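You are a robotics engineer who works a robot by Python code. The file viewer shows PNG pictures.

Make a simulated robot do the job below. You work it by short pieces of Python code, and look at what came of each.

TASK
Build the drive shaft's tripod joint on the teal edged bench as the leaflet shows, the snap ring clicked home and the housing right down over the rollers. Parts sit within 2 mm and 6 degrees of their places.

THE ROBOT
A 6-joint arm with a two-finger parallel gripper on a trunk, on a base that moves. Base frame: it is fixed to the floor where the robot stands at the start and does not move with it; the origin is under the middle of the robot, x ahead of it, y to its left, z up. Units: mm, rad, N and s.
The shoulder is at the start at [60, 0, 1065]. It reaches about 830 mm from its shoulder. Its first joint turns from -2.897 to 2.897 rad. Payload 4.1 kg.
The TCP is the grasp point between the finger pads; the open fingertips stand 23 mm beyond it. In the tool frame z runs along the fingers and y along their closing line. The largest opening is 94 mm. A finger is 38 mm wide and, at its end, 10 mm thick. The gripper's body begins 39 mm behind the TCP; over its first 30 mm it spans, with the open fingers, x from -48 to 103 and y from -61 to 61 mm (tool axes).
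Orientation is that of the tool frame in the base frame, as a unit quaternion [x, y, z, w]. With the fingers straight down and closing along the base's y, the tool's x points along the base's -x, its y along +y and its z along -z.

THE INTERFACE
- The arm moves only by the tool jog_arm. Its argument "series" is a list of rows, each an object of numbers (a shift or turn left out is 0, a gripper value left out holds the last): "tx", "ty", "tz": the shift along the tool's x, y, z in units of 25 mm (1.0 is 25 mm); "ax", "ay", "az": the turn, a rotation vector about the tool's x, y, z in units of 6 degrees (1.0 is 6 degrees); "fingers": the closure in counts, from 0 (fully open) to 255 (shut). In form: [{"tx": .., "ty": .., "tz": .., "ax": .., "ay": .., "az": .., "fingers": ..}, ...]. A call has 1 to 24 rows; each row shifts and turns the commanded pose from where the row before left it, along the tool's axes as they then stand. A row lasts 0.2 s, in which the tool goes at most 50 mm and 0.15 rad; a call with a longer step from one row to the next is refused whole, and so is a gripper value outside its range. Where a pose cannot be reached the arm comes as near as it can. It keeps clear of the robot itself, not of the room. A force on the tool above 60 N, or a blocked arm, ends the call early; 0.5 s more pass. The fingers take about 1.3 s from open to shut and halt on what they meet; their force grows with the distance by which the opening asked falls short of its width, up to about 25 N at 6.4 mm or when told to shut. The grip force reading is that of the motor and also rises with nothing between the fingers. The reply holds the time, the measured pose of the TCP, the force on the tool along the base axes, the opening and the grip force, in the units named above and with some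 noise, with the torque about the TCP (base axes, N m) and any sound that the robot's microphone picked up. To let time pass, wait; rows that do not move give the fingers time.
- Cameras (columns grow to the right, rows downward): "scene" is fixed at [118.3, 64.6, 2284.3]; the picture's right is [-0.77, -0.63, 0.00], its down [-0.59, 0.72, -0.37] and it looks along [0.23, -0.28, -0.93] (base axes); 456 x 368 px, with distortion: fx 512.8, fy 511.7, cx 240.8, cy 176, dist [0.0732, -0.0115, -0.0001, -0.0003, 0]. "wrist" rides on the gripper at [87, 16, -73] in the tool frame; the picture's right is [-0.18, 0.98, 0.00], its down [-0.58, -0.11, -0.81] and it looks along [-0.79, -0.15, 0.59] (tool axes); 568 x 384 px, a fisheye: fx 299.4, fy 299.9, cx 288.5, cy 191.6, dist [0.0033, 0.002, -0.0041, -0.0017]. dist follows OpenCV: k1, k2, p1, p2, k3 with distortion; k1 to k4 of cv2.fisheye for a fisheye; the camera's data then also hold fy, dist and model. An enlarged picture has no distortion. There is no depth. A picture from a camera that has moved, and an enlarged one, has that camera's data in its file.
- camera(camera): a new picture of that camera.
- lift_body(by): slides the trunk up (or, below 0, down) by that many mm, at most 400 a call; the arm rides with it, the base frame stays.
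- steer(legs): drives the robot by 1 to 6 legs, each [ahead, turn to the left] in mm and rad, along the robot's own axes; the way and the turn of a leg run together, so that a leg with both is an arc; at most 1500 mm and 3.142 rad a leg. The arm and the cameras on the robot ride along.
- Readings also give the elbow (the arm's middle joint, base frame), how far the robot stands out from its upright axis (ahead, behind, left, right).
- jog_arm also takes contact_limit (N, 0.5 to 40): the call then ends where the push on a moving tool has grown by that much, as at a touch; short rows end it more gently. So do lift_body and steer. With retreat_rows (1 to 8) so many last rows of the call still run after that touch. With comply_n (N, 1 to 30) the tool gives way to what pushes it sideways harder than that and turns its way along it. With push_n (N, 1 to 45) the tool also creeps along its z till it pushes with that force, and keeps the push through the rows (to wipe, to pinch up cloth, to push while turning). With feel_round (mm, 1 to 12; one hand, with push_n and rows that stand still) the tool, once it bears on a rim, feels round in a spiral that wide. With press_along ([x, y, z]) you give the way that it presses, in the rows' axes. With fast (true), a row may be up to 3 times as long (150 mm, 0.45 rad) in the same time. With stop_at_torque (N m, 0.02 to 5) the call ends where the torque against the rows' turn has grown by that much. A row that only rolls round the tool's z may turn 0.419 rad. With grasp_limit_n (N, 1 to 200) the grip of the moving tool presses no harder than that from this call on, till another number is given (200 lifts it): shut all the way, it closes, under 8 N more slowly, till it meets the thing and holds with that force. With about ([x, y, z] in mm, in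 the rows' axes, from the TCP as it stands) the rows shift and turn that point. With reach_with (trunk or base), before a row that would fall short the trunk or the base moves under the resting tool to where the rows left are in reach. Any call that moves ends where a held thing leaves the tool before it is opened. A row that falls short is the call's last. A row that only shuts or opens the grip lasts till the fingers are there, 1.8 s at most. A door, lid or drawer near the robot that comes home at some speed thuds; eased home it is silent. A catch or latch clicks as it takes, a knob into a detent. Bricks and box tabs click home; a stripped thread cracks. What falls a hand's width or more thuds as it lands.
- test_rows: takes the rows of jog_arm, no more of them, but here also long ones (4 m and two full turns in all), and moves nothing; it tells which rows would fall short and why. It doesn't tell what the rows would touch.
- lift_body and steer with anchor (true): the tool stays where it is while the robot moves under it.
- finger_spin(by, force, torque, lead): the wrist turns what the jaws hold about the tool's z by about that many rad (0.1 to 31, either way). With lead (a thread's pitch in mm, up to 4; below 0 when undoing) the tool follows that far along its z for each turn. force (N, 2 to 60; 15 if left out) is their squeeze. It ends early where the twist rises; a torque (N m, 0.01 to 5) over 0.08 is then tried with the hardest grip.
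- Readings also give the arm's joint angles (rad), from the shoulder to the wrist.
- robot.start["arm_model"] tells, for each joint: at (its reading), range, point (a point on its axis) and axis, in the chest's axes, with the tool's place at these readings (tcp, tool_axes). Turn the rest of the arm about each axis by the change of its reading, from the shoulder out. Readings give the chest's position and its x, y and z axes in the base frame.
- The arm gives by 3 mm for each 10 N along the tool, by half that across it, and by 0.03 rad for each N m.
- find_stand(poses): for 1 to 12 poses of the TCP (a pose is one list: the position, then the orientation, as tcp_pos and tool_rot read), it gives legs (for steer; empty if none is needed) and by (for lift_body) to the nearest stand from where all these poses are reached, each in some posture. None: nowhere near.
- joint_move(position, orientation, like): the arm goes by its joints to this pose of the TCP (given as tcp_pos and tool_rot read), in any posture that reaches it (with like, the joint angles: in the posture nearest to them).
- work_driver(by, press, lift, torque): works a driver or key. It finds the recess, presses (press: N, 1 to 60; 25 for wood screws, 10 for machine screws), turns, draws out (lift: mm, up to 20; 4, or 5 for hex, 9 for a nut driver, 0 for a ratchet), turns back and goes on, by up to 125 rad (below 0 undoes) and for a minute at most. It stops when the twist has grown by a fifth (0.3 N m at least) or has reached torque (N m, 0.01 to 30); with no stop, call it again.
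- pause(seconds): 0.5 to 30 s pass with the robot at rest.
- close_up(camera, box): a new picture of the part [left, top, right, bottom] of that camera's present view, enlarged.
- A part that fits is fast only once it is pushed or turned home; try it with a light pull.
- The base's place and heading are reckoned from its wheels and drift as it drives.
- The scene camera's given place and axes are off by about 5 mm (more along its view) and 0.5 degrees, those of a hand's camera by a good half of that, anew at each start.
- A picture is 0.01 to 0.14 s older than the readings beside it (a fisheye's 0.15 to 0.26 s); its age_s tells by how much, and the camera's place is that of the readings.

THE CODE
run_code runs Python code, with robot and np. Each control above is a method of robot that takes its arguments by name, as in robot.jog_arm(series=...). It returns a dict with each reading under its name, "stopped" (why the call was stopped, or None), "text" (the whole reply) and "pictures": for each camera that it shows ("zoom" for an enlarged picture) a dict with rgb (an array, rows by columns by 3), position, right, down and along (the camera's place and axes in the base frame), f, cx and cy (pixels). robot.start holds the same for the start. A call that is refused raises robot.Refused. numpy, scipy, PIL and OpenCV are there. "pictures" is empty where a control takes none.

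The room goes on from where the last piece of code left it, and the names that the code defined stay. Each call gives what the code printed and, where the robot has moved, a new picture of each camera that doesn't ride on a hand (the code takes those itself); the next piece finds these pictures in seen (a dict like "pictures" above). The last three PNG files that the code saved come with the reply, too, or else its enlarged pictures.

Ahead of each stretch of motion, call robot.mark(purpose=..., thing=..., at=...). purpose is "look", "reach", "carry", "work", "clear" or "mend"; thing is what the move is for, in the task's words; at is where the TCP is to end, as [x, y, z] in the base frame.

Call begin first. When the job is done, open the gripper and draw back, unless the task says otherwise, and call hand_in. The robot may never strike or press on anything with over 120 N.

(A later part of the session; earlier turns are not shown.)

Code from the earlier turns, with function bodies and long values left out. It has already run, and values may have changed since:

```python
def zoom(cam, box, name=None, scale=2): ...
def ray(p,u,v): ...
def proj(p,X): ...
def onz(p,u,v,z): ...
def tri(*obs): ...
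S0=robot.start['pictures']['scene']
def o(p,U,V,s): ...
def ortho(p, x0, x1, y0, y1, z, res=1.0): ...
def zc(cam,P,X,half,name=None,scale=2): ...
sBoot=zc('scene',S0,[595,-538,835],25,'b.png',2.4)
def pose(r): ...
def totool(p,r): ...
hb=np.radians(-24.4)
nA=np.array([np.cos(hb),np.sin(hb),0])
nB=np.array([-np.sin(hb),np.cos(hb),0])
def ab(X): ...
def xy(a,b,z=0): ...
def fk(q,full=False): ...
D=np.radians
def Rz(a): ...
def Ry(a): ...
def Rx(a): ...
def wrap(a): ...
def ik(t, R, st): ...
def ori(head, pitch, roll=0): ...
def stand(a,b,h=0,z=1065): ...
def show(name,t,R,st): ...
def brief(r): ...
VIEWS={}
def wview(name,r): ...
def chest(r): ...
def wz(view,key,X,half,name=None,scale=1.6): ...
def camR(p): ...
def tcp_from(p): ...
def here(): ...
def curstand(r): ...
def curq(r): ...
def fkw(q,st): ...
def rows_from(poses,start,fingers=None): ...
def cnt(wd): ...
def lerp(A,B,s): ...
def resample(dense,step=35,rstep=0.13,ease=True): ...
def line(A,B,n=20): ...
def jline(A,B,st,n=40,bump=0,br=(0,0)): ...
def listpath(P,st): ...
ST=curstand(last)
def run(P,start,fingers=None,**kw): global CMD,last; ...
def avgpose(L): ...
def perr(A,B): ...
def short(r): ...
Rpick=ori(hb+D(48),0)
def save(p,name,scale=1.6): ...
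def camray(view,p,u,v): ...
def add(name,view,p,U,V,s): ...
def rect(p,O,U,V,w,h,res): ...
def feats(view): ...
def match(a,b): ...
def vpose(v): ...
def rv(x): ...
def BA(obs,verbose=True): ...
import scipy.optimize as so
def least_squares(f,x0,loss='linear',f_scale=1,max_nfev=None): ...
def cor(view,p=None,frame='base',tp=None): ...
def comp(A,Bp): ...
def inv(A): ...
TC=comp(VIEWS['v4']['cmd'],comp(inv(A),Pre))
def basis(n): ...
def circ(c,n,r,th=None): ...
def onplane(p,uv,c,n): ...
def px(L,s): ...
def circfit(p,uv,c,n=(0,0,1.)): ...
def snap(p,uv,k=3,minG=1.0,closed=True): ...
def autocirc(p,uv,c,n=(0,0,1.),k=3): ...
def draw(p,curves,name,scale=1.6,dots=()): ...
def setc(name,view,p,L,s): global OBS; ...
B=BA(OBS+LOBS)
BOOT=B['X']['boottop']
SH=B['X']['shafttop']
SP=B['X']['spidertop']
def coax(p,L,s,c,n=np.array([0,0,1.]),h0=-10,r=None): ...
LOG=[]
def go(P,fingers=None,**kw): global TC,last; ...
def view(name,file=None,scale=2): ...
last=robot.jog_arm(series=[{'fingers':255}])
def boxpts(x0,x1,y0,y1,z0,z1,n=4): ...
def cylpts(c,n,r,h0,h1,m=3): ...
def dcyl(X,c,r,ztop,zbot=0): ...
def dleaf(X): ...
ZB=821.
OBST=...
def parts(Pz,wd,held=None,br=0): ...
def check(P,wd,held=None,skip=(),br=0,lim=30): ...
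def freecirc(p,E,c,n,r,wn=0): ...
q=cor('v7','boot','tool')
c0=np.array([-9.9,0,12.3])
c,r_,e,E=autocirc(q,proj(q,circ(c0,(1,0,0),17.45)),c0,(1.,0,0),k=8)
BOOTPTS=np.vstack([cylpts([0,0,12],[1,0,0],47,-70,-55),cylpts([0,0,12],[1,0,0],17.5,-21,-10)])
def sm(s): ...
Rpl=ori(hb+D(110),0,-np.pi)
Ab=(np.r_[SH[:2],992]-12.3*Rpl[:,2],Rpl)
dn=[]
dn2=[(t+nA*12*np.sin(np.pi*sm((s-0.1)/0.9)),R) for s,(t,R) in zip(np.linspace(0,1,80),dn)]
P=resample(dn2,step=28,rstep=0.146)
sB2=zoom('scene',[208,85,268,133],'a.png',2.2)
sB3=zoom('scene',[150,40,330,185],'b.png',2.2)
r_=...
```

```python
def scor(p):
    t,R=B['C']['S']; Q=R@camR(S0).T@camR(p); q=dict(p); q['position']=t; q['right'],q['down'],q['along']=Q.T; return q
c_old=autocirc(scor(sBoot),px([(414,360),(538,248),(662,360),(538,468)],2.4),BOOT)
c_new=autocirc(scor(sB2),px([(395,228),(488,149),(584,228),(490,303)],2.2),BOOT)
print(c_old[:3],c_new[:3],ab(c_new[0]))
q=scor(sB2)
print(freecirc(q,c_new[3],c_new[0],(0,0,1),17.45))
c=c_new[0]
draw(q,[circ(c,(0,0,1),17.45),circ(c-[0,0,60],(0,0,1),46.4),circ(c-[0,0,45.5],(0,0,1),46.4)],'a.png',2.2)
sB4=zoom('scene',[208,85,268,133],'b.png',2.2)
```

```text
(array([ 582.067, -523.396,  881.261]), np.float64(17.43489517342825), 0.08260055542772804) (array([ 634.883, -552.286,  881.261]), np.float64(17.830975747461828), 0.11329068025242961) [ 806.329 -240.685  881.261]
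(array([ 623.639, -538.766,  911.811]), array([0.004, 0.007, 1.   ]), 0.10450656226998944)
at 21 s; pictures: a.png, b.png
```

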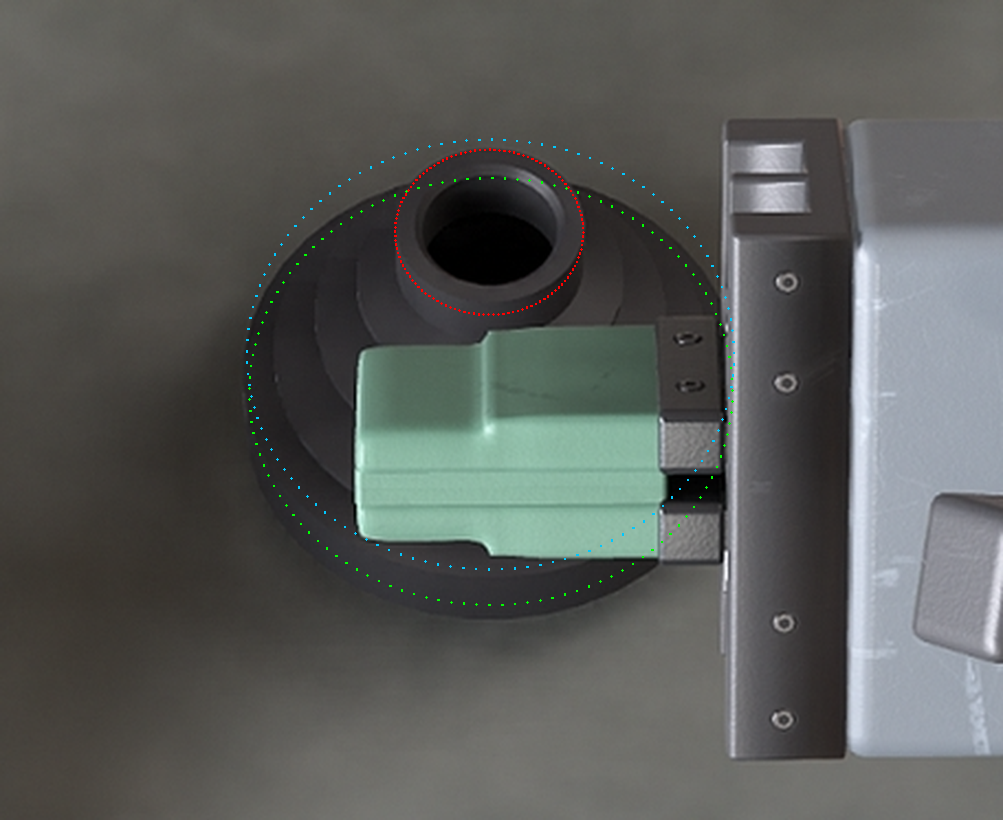

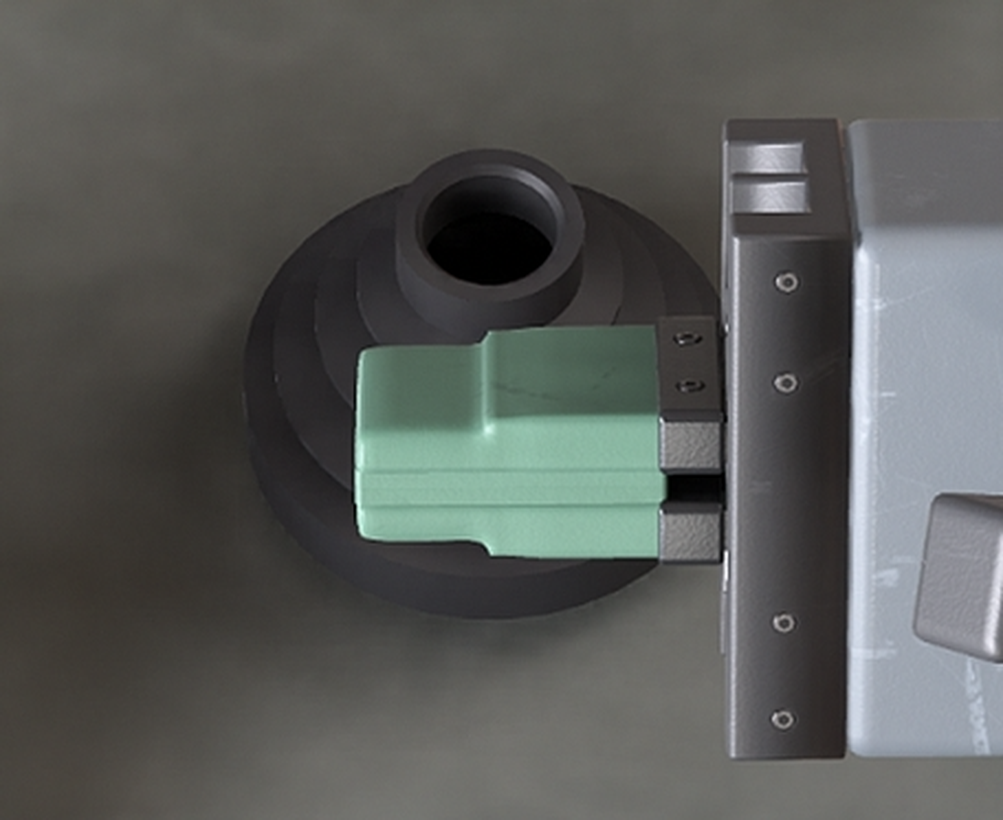

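```python
for p in (sBoot,sB2,sB3,sB4): print(p['rgb'].shape,p['f'],p['cx'],p['cy'],p['age_s'],p['along'])
for box in ([213,88,263,128],[200,50,300,130]):
    p=zoom('scene',box); q=scor(p); print(p['rgb'].shape,p['f'],p['age_s'])
    cc=autocirc(q,proj(q,circ(c_new[0],(0,0,1),17.8)),BOOT); print(cc[:3])
c=cc[0]
draw(q,[circ(c,(0,0,1),17.45),circ(c-[0,0,60],(0,0,1),46.4),circ(SP,(0,0,1),17.5)],'a.png',2.2)
wv=zoom('wrist',[430,200,568,384],'b.png',1.6)
wv=zoom('wrist',[0,180,200,384],'c.png',1.6)
```

```text
(373, 456, 3) 4659.4 189.5 709.2 0.052 [ 0.233 -0.283 -0.93 ]
(373, 456, 3) 3897.9 249.2 695.5 0.052 [ 0.233 -0.283 -0.93 ]
(373, 456, 3) 1301.8 229.9 346.8 0.052 [ 0.233 -0.283 -0.93 ]
(373, 456, 3) 3897.9 249.2 695.5 0.052 [ 0.233 -0.283 -0.93 ]
(373, 456, 3) 4681.5 0.052
(array([ 634.9  , -552.307,  881.261]), np.float64(17.88337000513329), 0.10417030717798426)
(373, 456, 3) 2340.7 0.052
(array([ 635.029, -552.139,  881.261]), np.float64(17.863257599748703), 0.1398507081185869)
at 21 s; pictures: a.png, b.png, c.png
```

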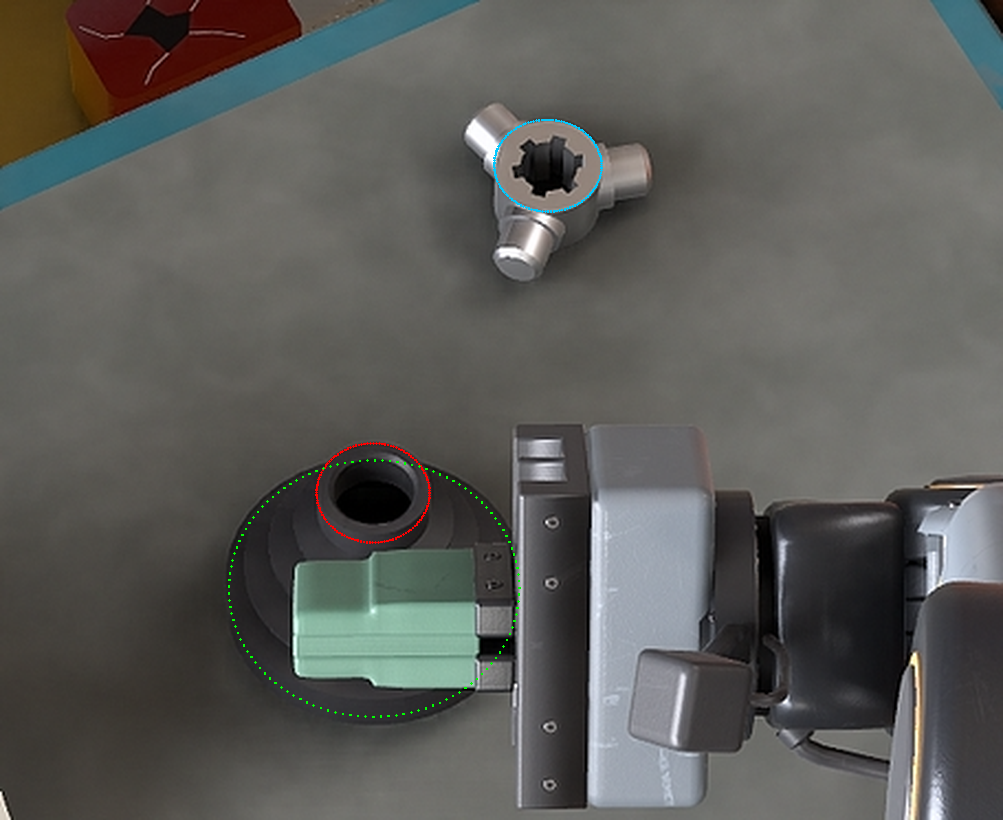

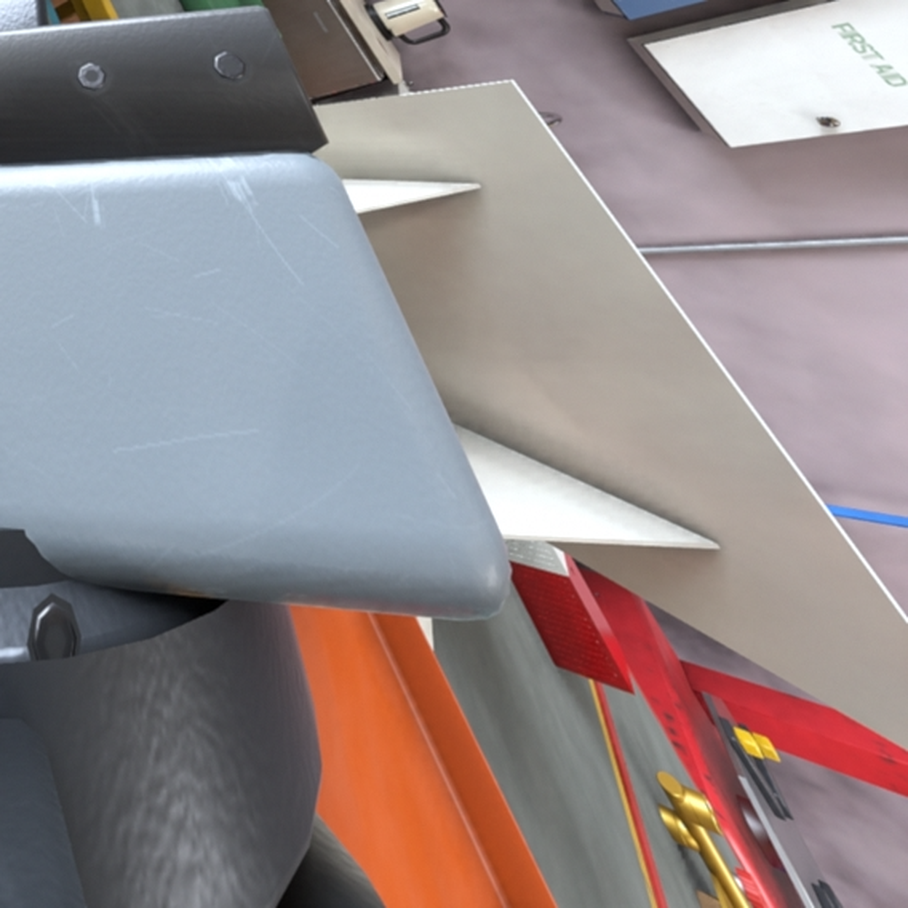

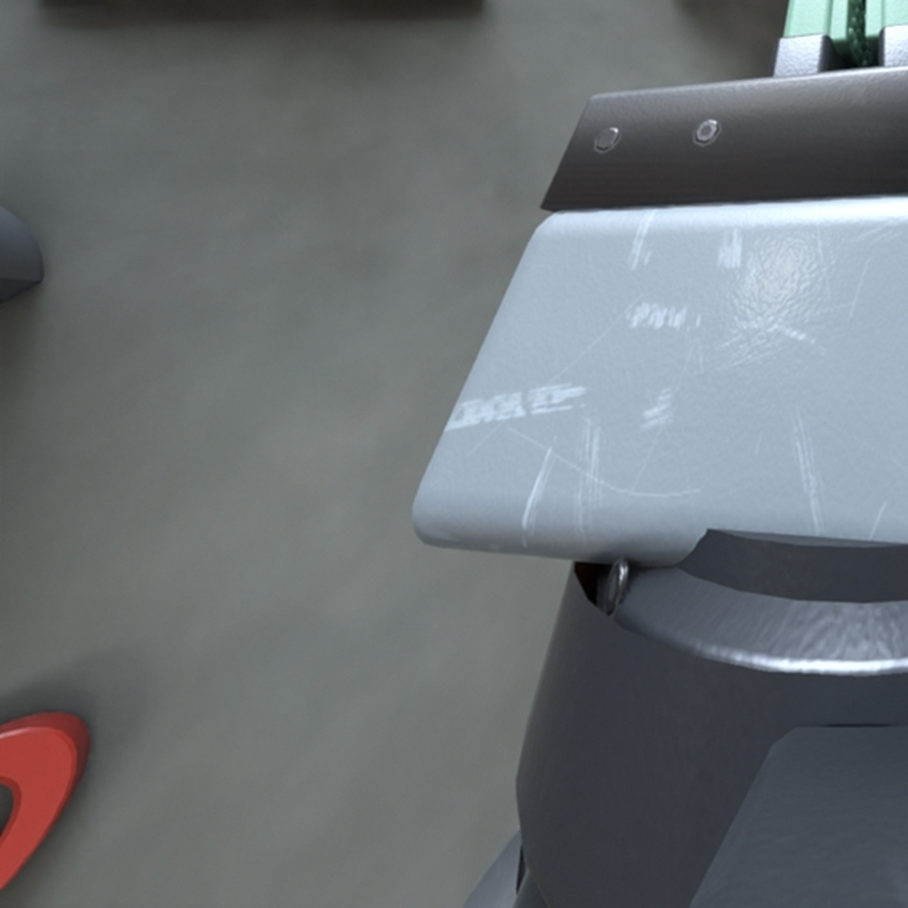

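```python
B1=xy(795,-238,881.3)
robot.mark(purpose='mend',thing='boot',at=(B1+[0,0,9]-12*Rpick[:,2]).round(0).tolist())
Pre=(B1+[0,0,50]-58*Rpick[:,2],ori(hb+D(48),D(4)))
P=resample(line(TC,Pre),step=25,rstep=0.14); check(P,62); listpath(P[-1:],ST)
go(P,fingers=cnt(62))
view('v9','a.png')
sB5=zoom('scene',[200,70,290,145],'b.png',2.2)
```

```text
rows 8 joint margin 22.8 {}
tcp [ 756. -281.  931.] wr [ 638. -412.  944.] cam [ 722. -346. 1032.] ([37, 54, 96, 93, 84, 30], 31)
time: 22.5 | tcp_pos: [570.7, -566.9, 930.3] | tool_rot: [0.716, 0.146, 0.668, -0.141] | ft_force: [0.6, -0.4, -0.2] | moment: [-0.01, -0.01, -0.01] | width: 62.2 | gripper_force: 0.0 | joint angles: [0.646, 0.946, 0.0, 1.682, 1.621, 1.461, 0.522] | joints allow a turn about the tool's z of: [2.443, -3.491] | trunk travel left (down, up): [-495.0, 95.0] | chest position: [126.0, -202.2, 1065.9] | stops so far: 1
v9 meas-cmd [-0.98  1.46 -0.79] [ 0.43  0.14 -0.18]
at 23 s; pictures: scene, a.png, b.png
```

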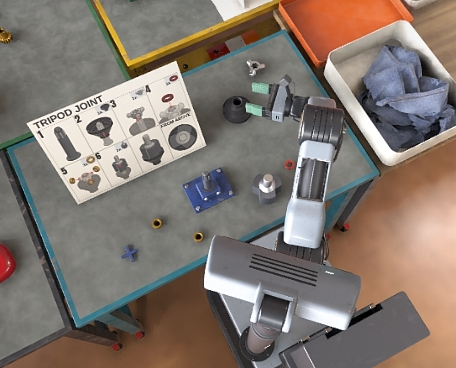

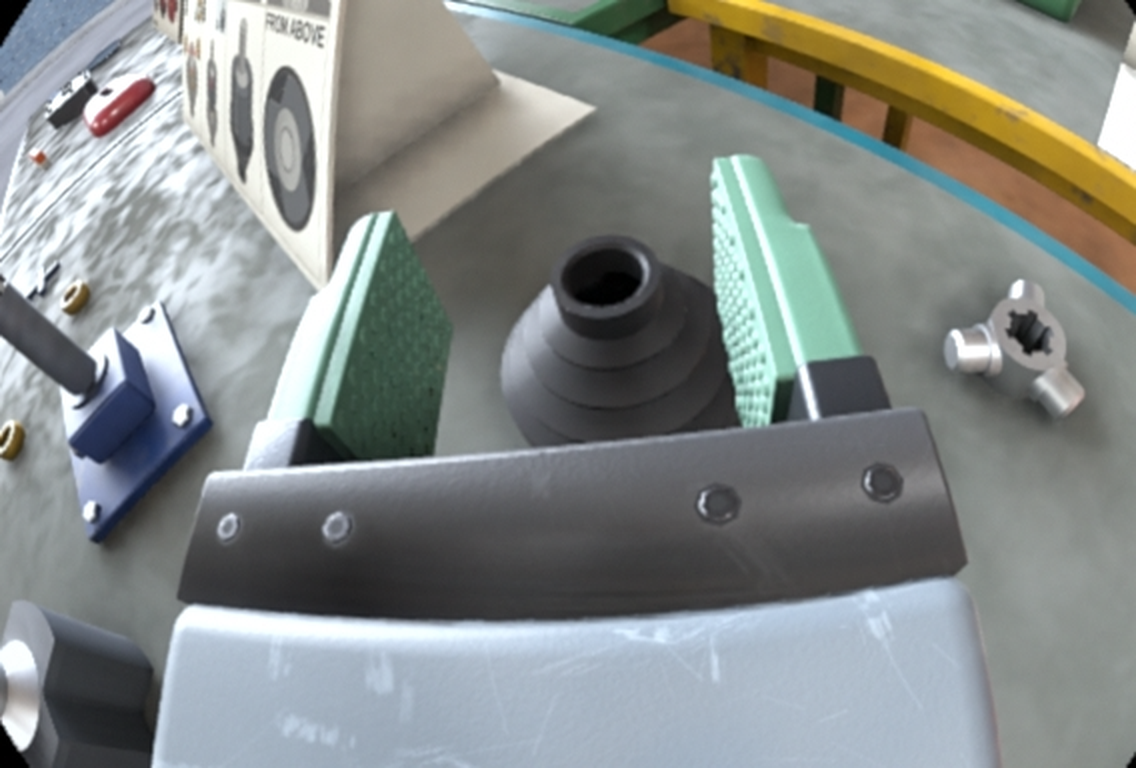

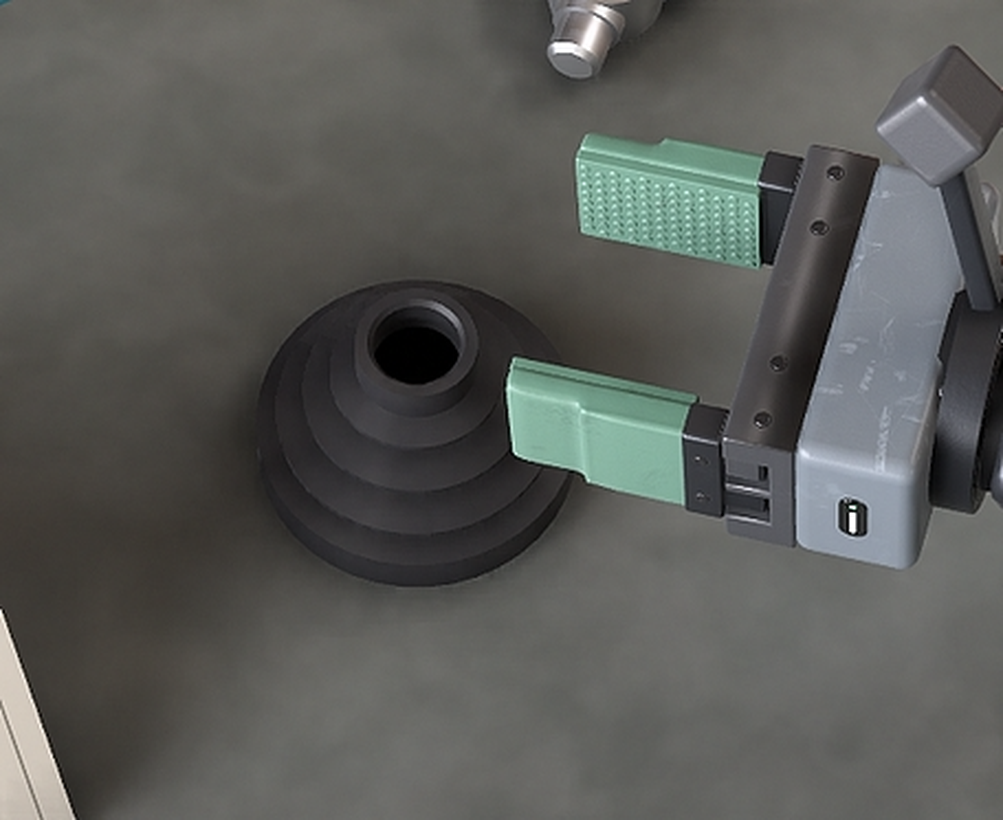

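```python
wz('v9','boot',(302,140),60); wz('v9','spider',(510,175),45)
q=cor('v9','boot'); c0=onz(cor('v9'),301,135,881.3)
c,r_,e,E=autocirc(q,proj(q,circ(c0,(0,0,1),17.45)),c0,k=10); print(c,2*r_,e, ab(c))
cS=autocirc(scor(sB5),px([(356,342),(416,288),(479,342),(416,397)],2.2),BOOT); print(cS[:3])
B1=(c+cS[0])/2
Gp=(B1+[0,0,8.3]-10*Rpick[:,2],Rpick)
# keep the measured offset of this stop out of the aim
TC=avgpose([TC,vpose('v9')])
mid=(Gp[0]-15*Rpick[:,2]+[0,0,5],Rpick)
P=resample(line(TC,mid)+line(mid,Gp),step=16); check(P,50)
go(P+[Gp],fingers=np.linspace(cnt(62),cnt(46),len(P)+1))
def bootinhand(name,c0,file=None,k=10,n0=(1.,0,0)):
    view(name); wz(name,'boot',proj(cor(name,None,'tool'),np.array(c0)-[5,0,0])[0],85)
    q=cor(name,'boot','tool'); c=np.array(c0,float); n=np.array(n0,float)
    for kk in (k,4,2):
        E=snap(q,proj(q,circ(c,n,17.45)),kk); c,n,e=freecirc(q,E,c,n,17.45,wn=(5 if kk==k else 0))
    print('in hand',c,n,round(e,3))
    if file: draw(q,[circ(c,n,17.45),circ(c-11.3*n,n,17.45)],file)
    return c,n
cb,nb=bootinhand('v10',[-8.3,0,10],'a.png',14)
```

```text
[ 626.035 -545.851  881.3  ] 34.47673606544121 0.060129642016466534 [ 795.614 -238.48   881.3  ]
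(array([ 628.434, -544.08 ,  881.261]), np.float64(17.402900176797473), 0.03404388352406329)
rows 6 joint margin 29.5 {('body', 'bench'): (23.6, 5), ('wrist', 'bench'): (-1.1, 5)}
time: 24.4 | tcp_pos: [619.1, -548.6, 888.9] | tool_rot: [0.694, 0.145, 0.69, -0.145] | ft_force: [0.4, -0.3, -0.3] | moment: [0.01, -0.01, -0.01] | width: 46.5 | gripper_force: 0.0 | joint angles: [0.545, 1.105, 0.0, 1.56, 1.745, 1.477, 0.468] | joints allow a turn about the tool's z of: [2.443, -3.316] | trunk travel left (down, up): [-495.0, 95.0] | chest position: [126.2, -202.2, 1065.9] | stops so far: 1
v10 meas-cmd [ 1.44  0.08 -0.6 ] [-0.08  0.23  0.03]
in hand [-8.957  0.124 11.098] [ 1.    -0.001 -0.004] 0.003
at 24 s; pictures: scene, a.png
```

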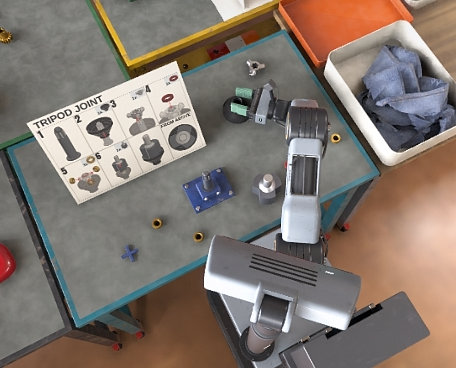

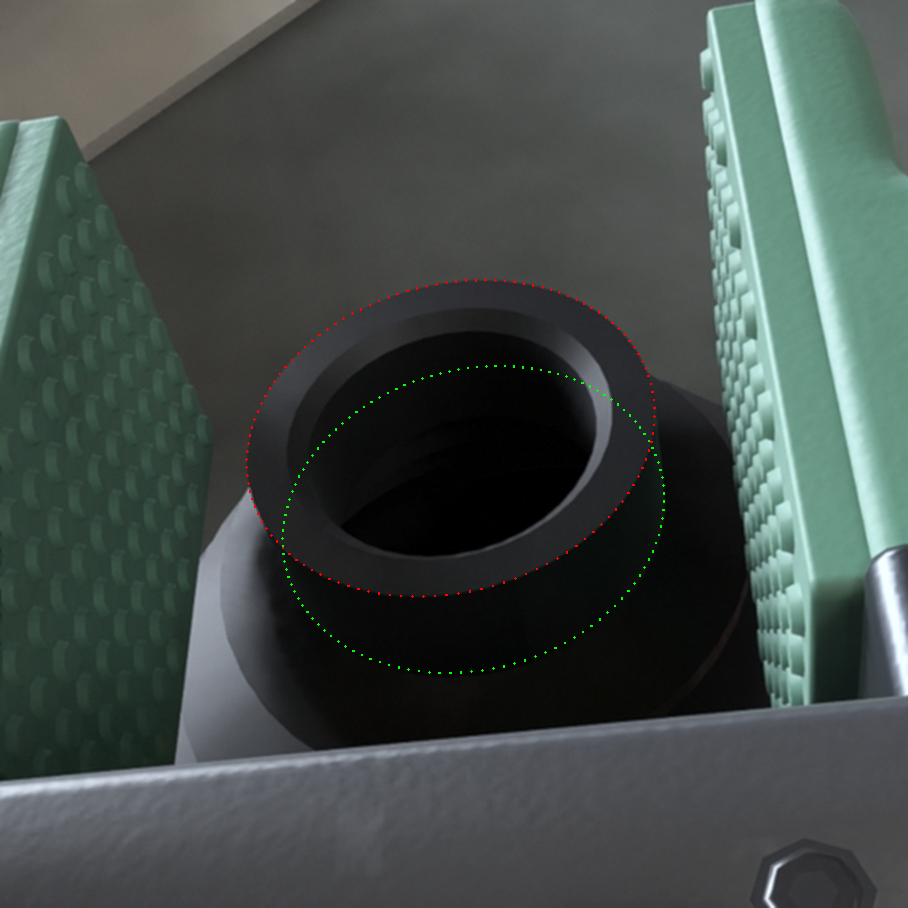

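```python
_parts=parts
def parts(Pz,wd,held=None,br=0):
    out=_parts(Pz,wd,held,br); s=ik(*Pz,ST)
    if s:
        _,_,PP,AA=fk(s[br][0],True); Rb=Rz(ST[2]); PP=PP@Rb.T+[ST[0],ST[1],ST[3]]; AA=AA@Rb.T
        out['wrist']=cylpts(PP[4],AA[4],42,-42,42); out['forearm']=cylpts(PP[4],AA[3],48,-300,-30,8)
    return out
def off(A,d): return (A[0]+np.array(d,float),A[1])
G2=off(TC,[0,0,-1.0]+1.0*TC[1][:,2])
go([G2,G2],fingers=[cnt(40),255])
cb,nb=bootinhand('v11',cb)
go([off(TC,[0,0,6]),off(TC,[0,0,12]),off(TC,[0,0,12])])
cb,nb=bootinhand('v12',cb,'a.png')
```

```text
time: 25.1 | tcp_pos: [619.4, -548.4, 888.7] | tool_rot: [0.693, 0.145, 0.691, -0.145] | ft_force: [-0.6, -0.7, 2.3] | moment: [0.04, -0.01, 0.02] | width: 34.1 | gripper_force: 24.7 | joint angles: [0.543, 1.107, 0.0, 1.56, 1.747, 1.477, 0.468] | joints allow a turn about the tool's z of: [2.443, -3.316] | trunk travel left (down, up): [-495.0, 95.0] | chest position: [125.9, -202.1, 1065.9] | stops so far: 1
v11 meas-cmd [ 0.81 -0.12  0.18] [-0.06  0.13  0.02]
in hand [-8.386  0.05  10.22 ] [ 1.    -0.    -0.002] 0.029
time: 25.9 | tcp_pos: [619.1, -548.8, 899.3] | tool_rot: [0.694, 0.145, 0.691, -0.145] | ft_force: [-0.7, -0.3, -0.1] | moment: [0.01, 0.03, 0.01] | width: 34.1 | gripper_force: 24.8 | joint angles: [0.543, 1.075, 0.0, 1.58, 1.745, 1.473, 0.48] | joints allow a turn about the tool's z of: [2.443, -3.491] | trunk travel left (down, up): [-495.0, 95.0] | chest position: [126.1, -202.2, 1065.8] | stops so far: 1
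v12 meas-cmd [ 0.84 -0.35  0.06] [-0.06  0.24  0.03]
in hand [-8.532 -0.008 10.386] [ 1.    -0.    -0.004] 0.008
at 26 s; pictures: scene, a.png
```

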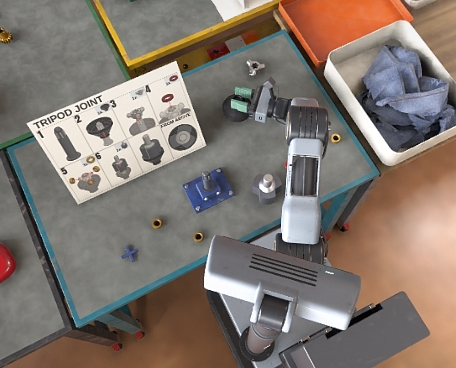

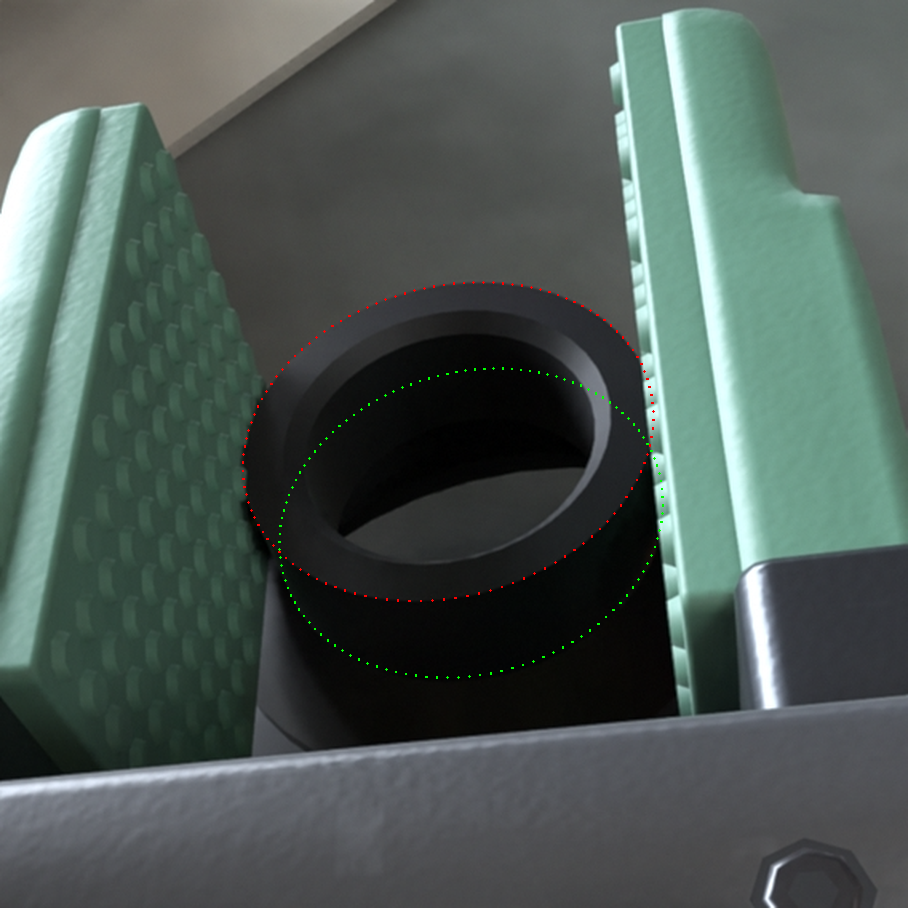

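```python
robot.mark(purpose='carry',thing='boot',at=(np.r_[SH[:2],938]-10.4*Rpl[:,2]).round(0).tolist())
R0_=TC
Ab=(np.r_[SH[:2],992]-10.4*Rpl[:,2],Rpl)
def flip(ph):
    # ph: roll in degrees
    u=np.interp(ph,[0,60,100,140,180],[0,0.1,0.25,0.5,0.75])
    t=R0_[0]+(Ab[0]-R0_[0])*u; t[2]=np.interp(ph,[0,15,30,70,100,140,180],[R0_[0][2],911,915,917,930,965,992])
    return t,ori(hb+D(48+62*u),0,-D(ph))
Pall=[flip(a) for a in np.linspace(0,180,25)]+line(flip(180),Ab,5); check(Pall,35,BOOTPTS)
P=[flip(a) for a in (4,10,17,24,28,28)]
go(P)
cb,nb=bootinhand('v13',cb,'a.png')
```

```text
rows 30 joint margin 11.9 {('finger', 'shaft'): (9.2, 28), ('body', 'bench'): (25.7, 8), ('held', 'bench'): (9.3, 1), ('wrist', 'bench'): (23.8, 0)}
time: 27.3 | tcp_pos: [612.9, -536.5, 914.2] | tool_rot: [0.628, 0.326, 0.706, 0.012] | ft_force: [0.2, -0.1, -0.6] | moment: [0.03, -0.02, 0.01] | width: 34.1 | gripper_force: 25.3 | joint angles: [0.539, 1.03, 0.0, 1.621, 1.707, 1.496, -0.01] | joints allow a turn about the tool's z of: [2.967, -2.967] | trunk travel left (down, up): [-495.0, 95.0] | chest position: [126.1, -202.1, 1065.9] | stops so far: 1
v13 meas-cmd [-0.92  0.22  0.3 ] [-0.46 -0.07 -0.05]
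in hand [-8.42  0.01 10.28] [ 1.    -0.002 -0.004] 0.004
at 27 s; pictures: scene, a.png
```

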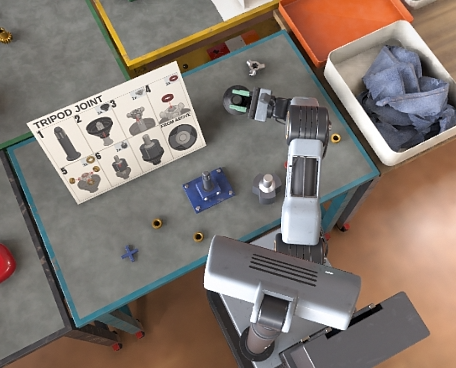

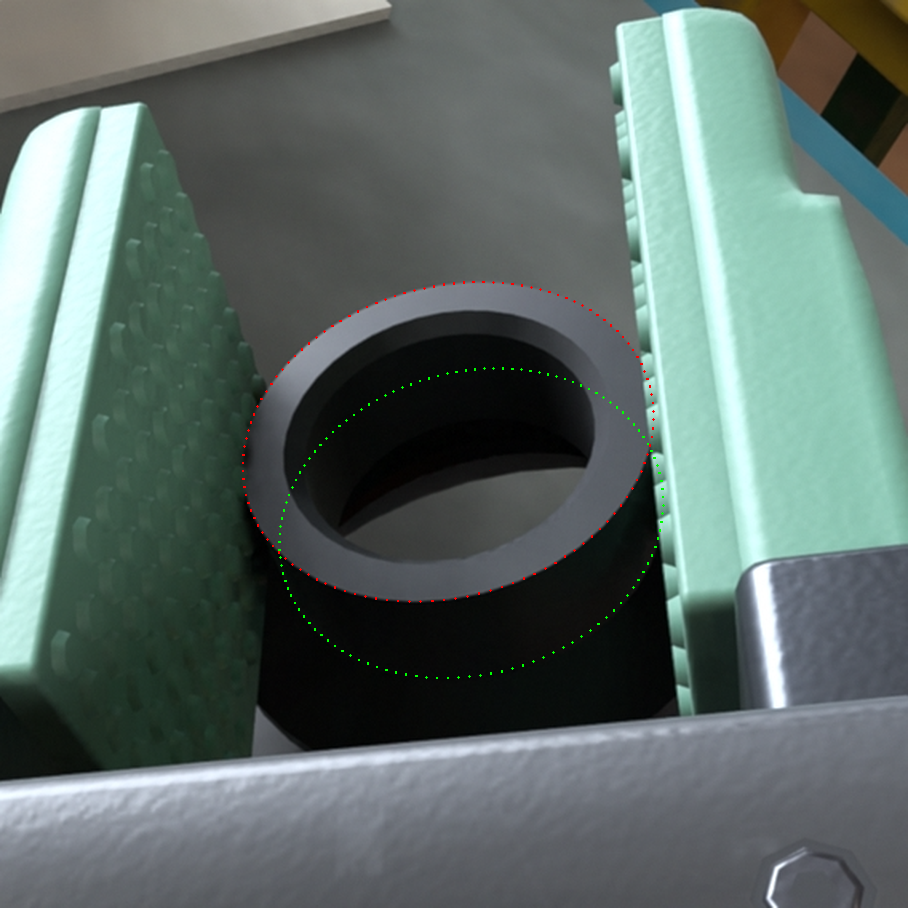

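```python
dn=[flip(a) for a in np.linspace(28,180,60)]+line(flip(180),Ab,10)
P=resample(dn,step=28,rstep=0.145); P.append(P[-1]); check(P,35,BOOTPTS,lim=45)
go(P)
cb,nb=bootinhand('v14',cb,'a.png',k=5)
save(VIEWS['v14']['p'],'b.png',2)
s1=zoom('scene',[160,120,320,250],'c.png',2.2)
```

```text
rows 24 joint margin 11.9 {('finger', 'shaft'): (9.2, 21), ('body', 'bench'): (25.7, 3), ('body', 'shaft'): (41.4, 22), ('cam', 'housing'): (32.9, 14), ('cam', 'block'): (34.4, 23), ('held', 'bench'): (9.8, 0), ('held', 'shaft'): (38.2, 21), ('held', 'leaflet'): (40.1, 12), ('wrist', 'bench'): (37.9, 0)}
time: 32.3 | tcp_pos: [520.0, -290.5, 990.2] | tool_rot: [-0.483, 0.518, 0.481, 0.518] | ft_force: [-0.2, 0.2, -1.1] | moment: [-0.02, 0.01, 0.02] | width: 34.1 | gripper_force: 25.5 | joint angles: [0.218, 0.705, 0.0, 1.997, 1.052, 1.796, -2.766] | joints allow a turn about the tool's z of: [5.76, -0.175] | trunk travel left (down, up): [-495.0, 95.0] | chest position: [126.2, -202.1, 1065.9] | stops so far: 1
v14 meas-cmd [-1.92  0.32 -2.36] [-0.18 -0.18  0.22]
in hand [-8.517 -0.06  10.343] [ 1.    -0.007 -0.004] 0.039
at 32 s; pictures: scene, a.png, b.png, c.png
```

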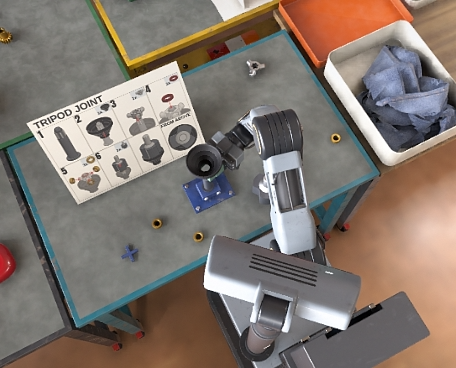

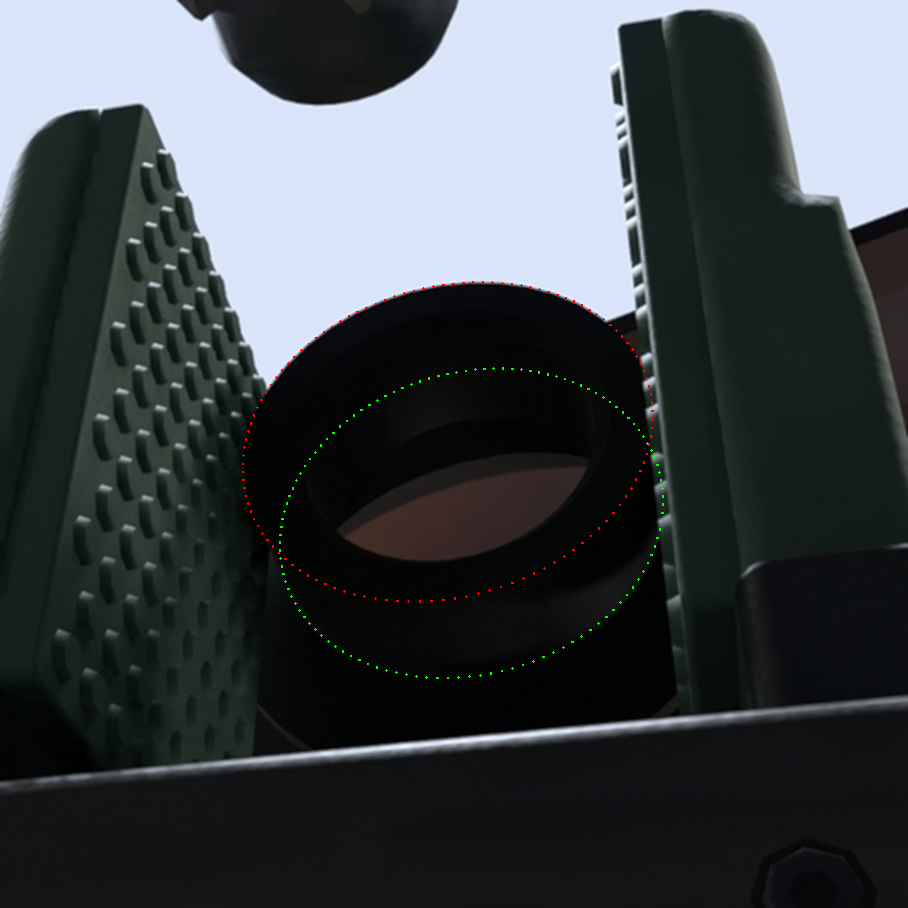

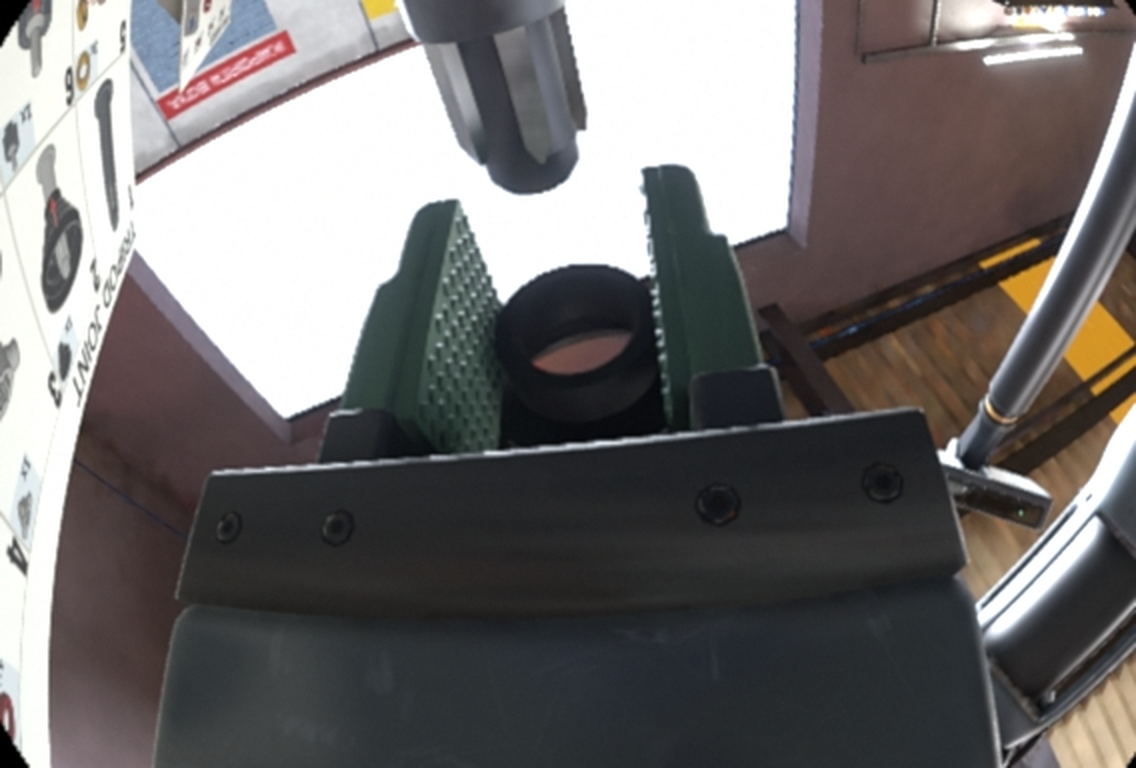

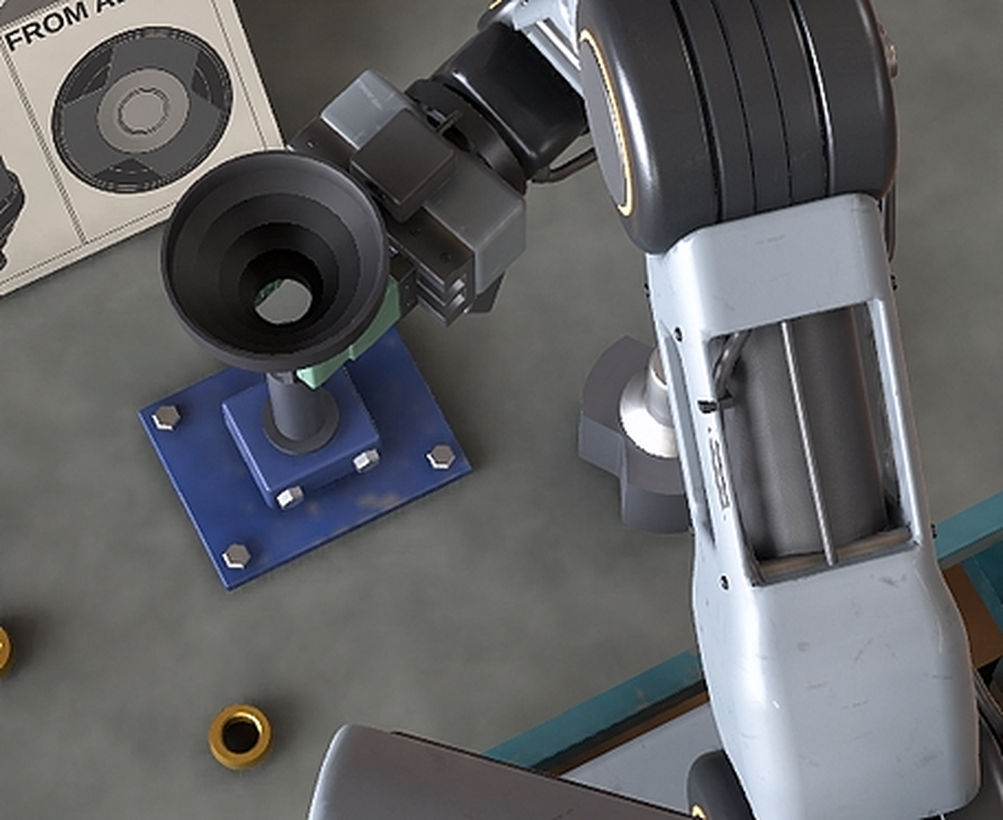

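```python
q=cor('v4','shaft'); c4,r4,e,_=autocirc(q,px([(223,305),(330,219),(418,295),(310,383)],1.6),SH); print(c4,2*r4)
print('nose base',coax(q,[(300,451),(370,477),(440,465),(485,428),(505,370)],1.6,c4))
print('shoulder',coax(q,[(440,648),(490,678),(560,685),(620,665),(657,643),(688,605),(703,540),(697,500)],1.6,c4,h0=-30))
def pol(q,L,s,c,z):
    for U,V in L:
        X=onz(*o(q,U,V,s),z)-c; print('  r',np.hypot(*X[:2]).round(2),'ang',np.degrees(np.arctan2(X[1],X[0])).round(1))
pol(q,[(253,436),(370,505),(499,443),(527,319)],1.6,c4,c4[2]-10)
q=cor('v3','shaft'); c3,r3,e,_=autocirc(q,px([(245,625),(305,564),(402,665),(340,724)],1.6),SH)
print('shoulder',coax(q,[(303,375),(360,353),(430,373),(480,415),(505,447),(525,497)],1.6,c3,h0=-30))
pol(q,[(241,511),(347,483),(454,585),(448,697)],1.6,c3,c3[2]-10)
wz('v14','shaft',(255,52),58)
q=cor('v14','shaft'); save(q,'b.png',2)
draw(q,[circ(SH,(0,0,1),6.5),circ(SH-[0,0,10],(0,0,1),8),circ(SH-[0,0,32],(0,0,1),12)],'a.png',2)
q=cor('v13','boot','tool'); print('bore',coax(q,[(284,460),(470,310),(594,410),(420,562)],1.6,np.array([-8.42,0,10.28]),np.array([1.,0,0]),0))
print(coax(cor('v7','boot','tool'),[(295,480),(470,343),(598,440),(420,580)],1.6,np.array([-9.63,0,12.03]),np.array([1.,0,0]),0))
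```

```text
[ 522.917 -279.576  963.806] 12.962984138204098
nose base (array([-7.99,  8.09]), np.float64(0.18))
shoulder (array([-29.71,  11.7 ]), np.float64(0.2))
  r 11.0 ang 176.0
  r 9.04 ang -121.9
  r 7.85 ang -50.8
  r 10.08 ang 18.3
shoulder (array([-30.61,  11.32]), np.float64(0.11))
  r 9.9 ang -166.7
  r 9.27 ang 129.5
  r 9.52 ang 60.6
  r 10.59 ang 1.8
bore (array([ 0.29, 13.51]), np.float64(0.88))
(array([-1.45, 12.44]), np.float64(0.16))
at 32 s; pictures: b.png, a.png
```

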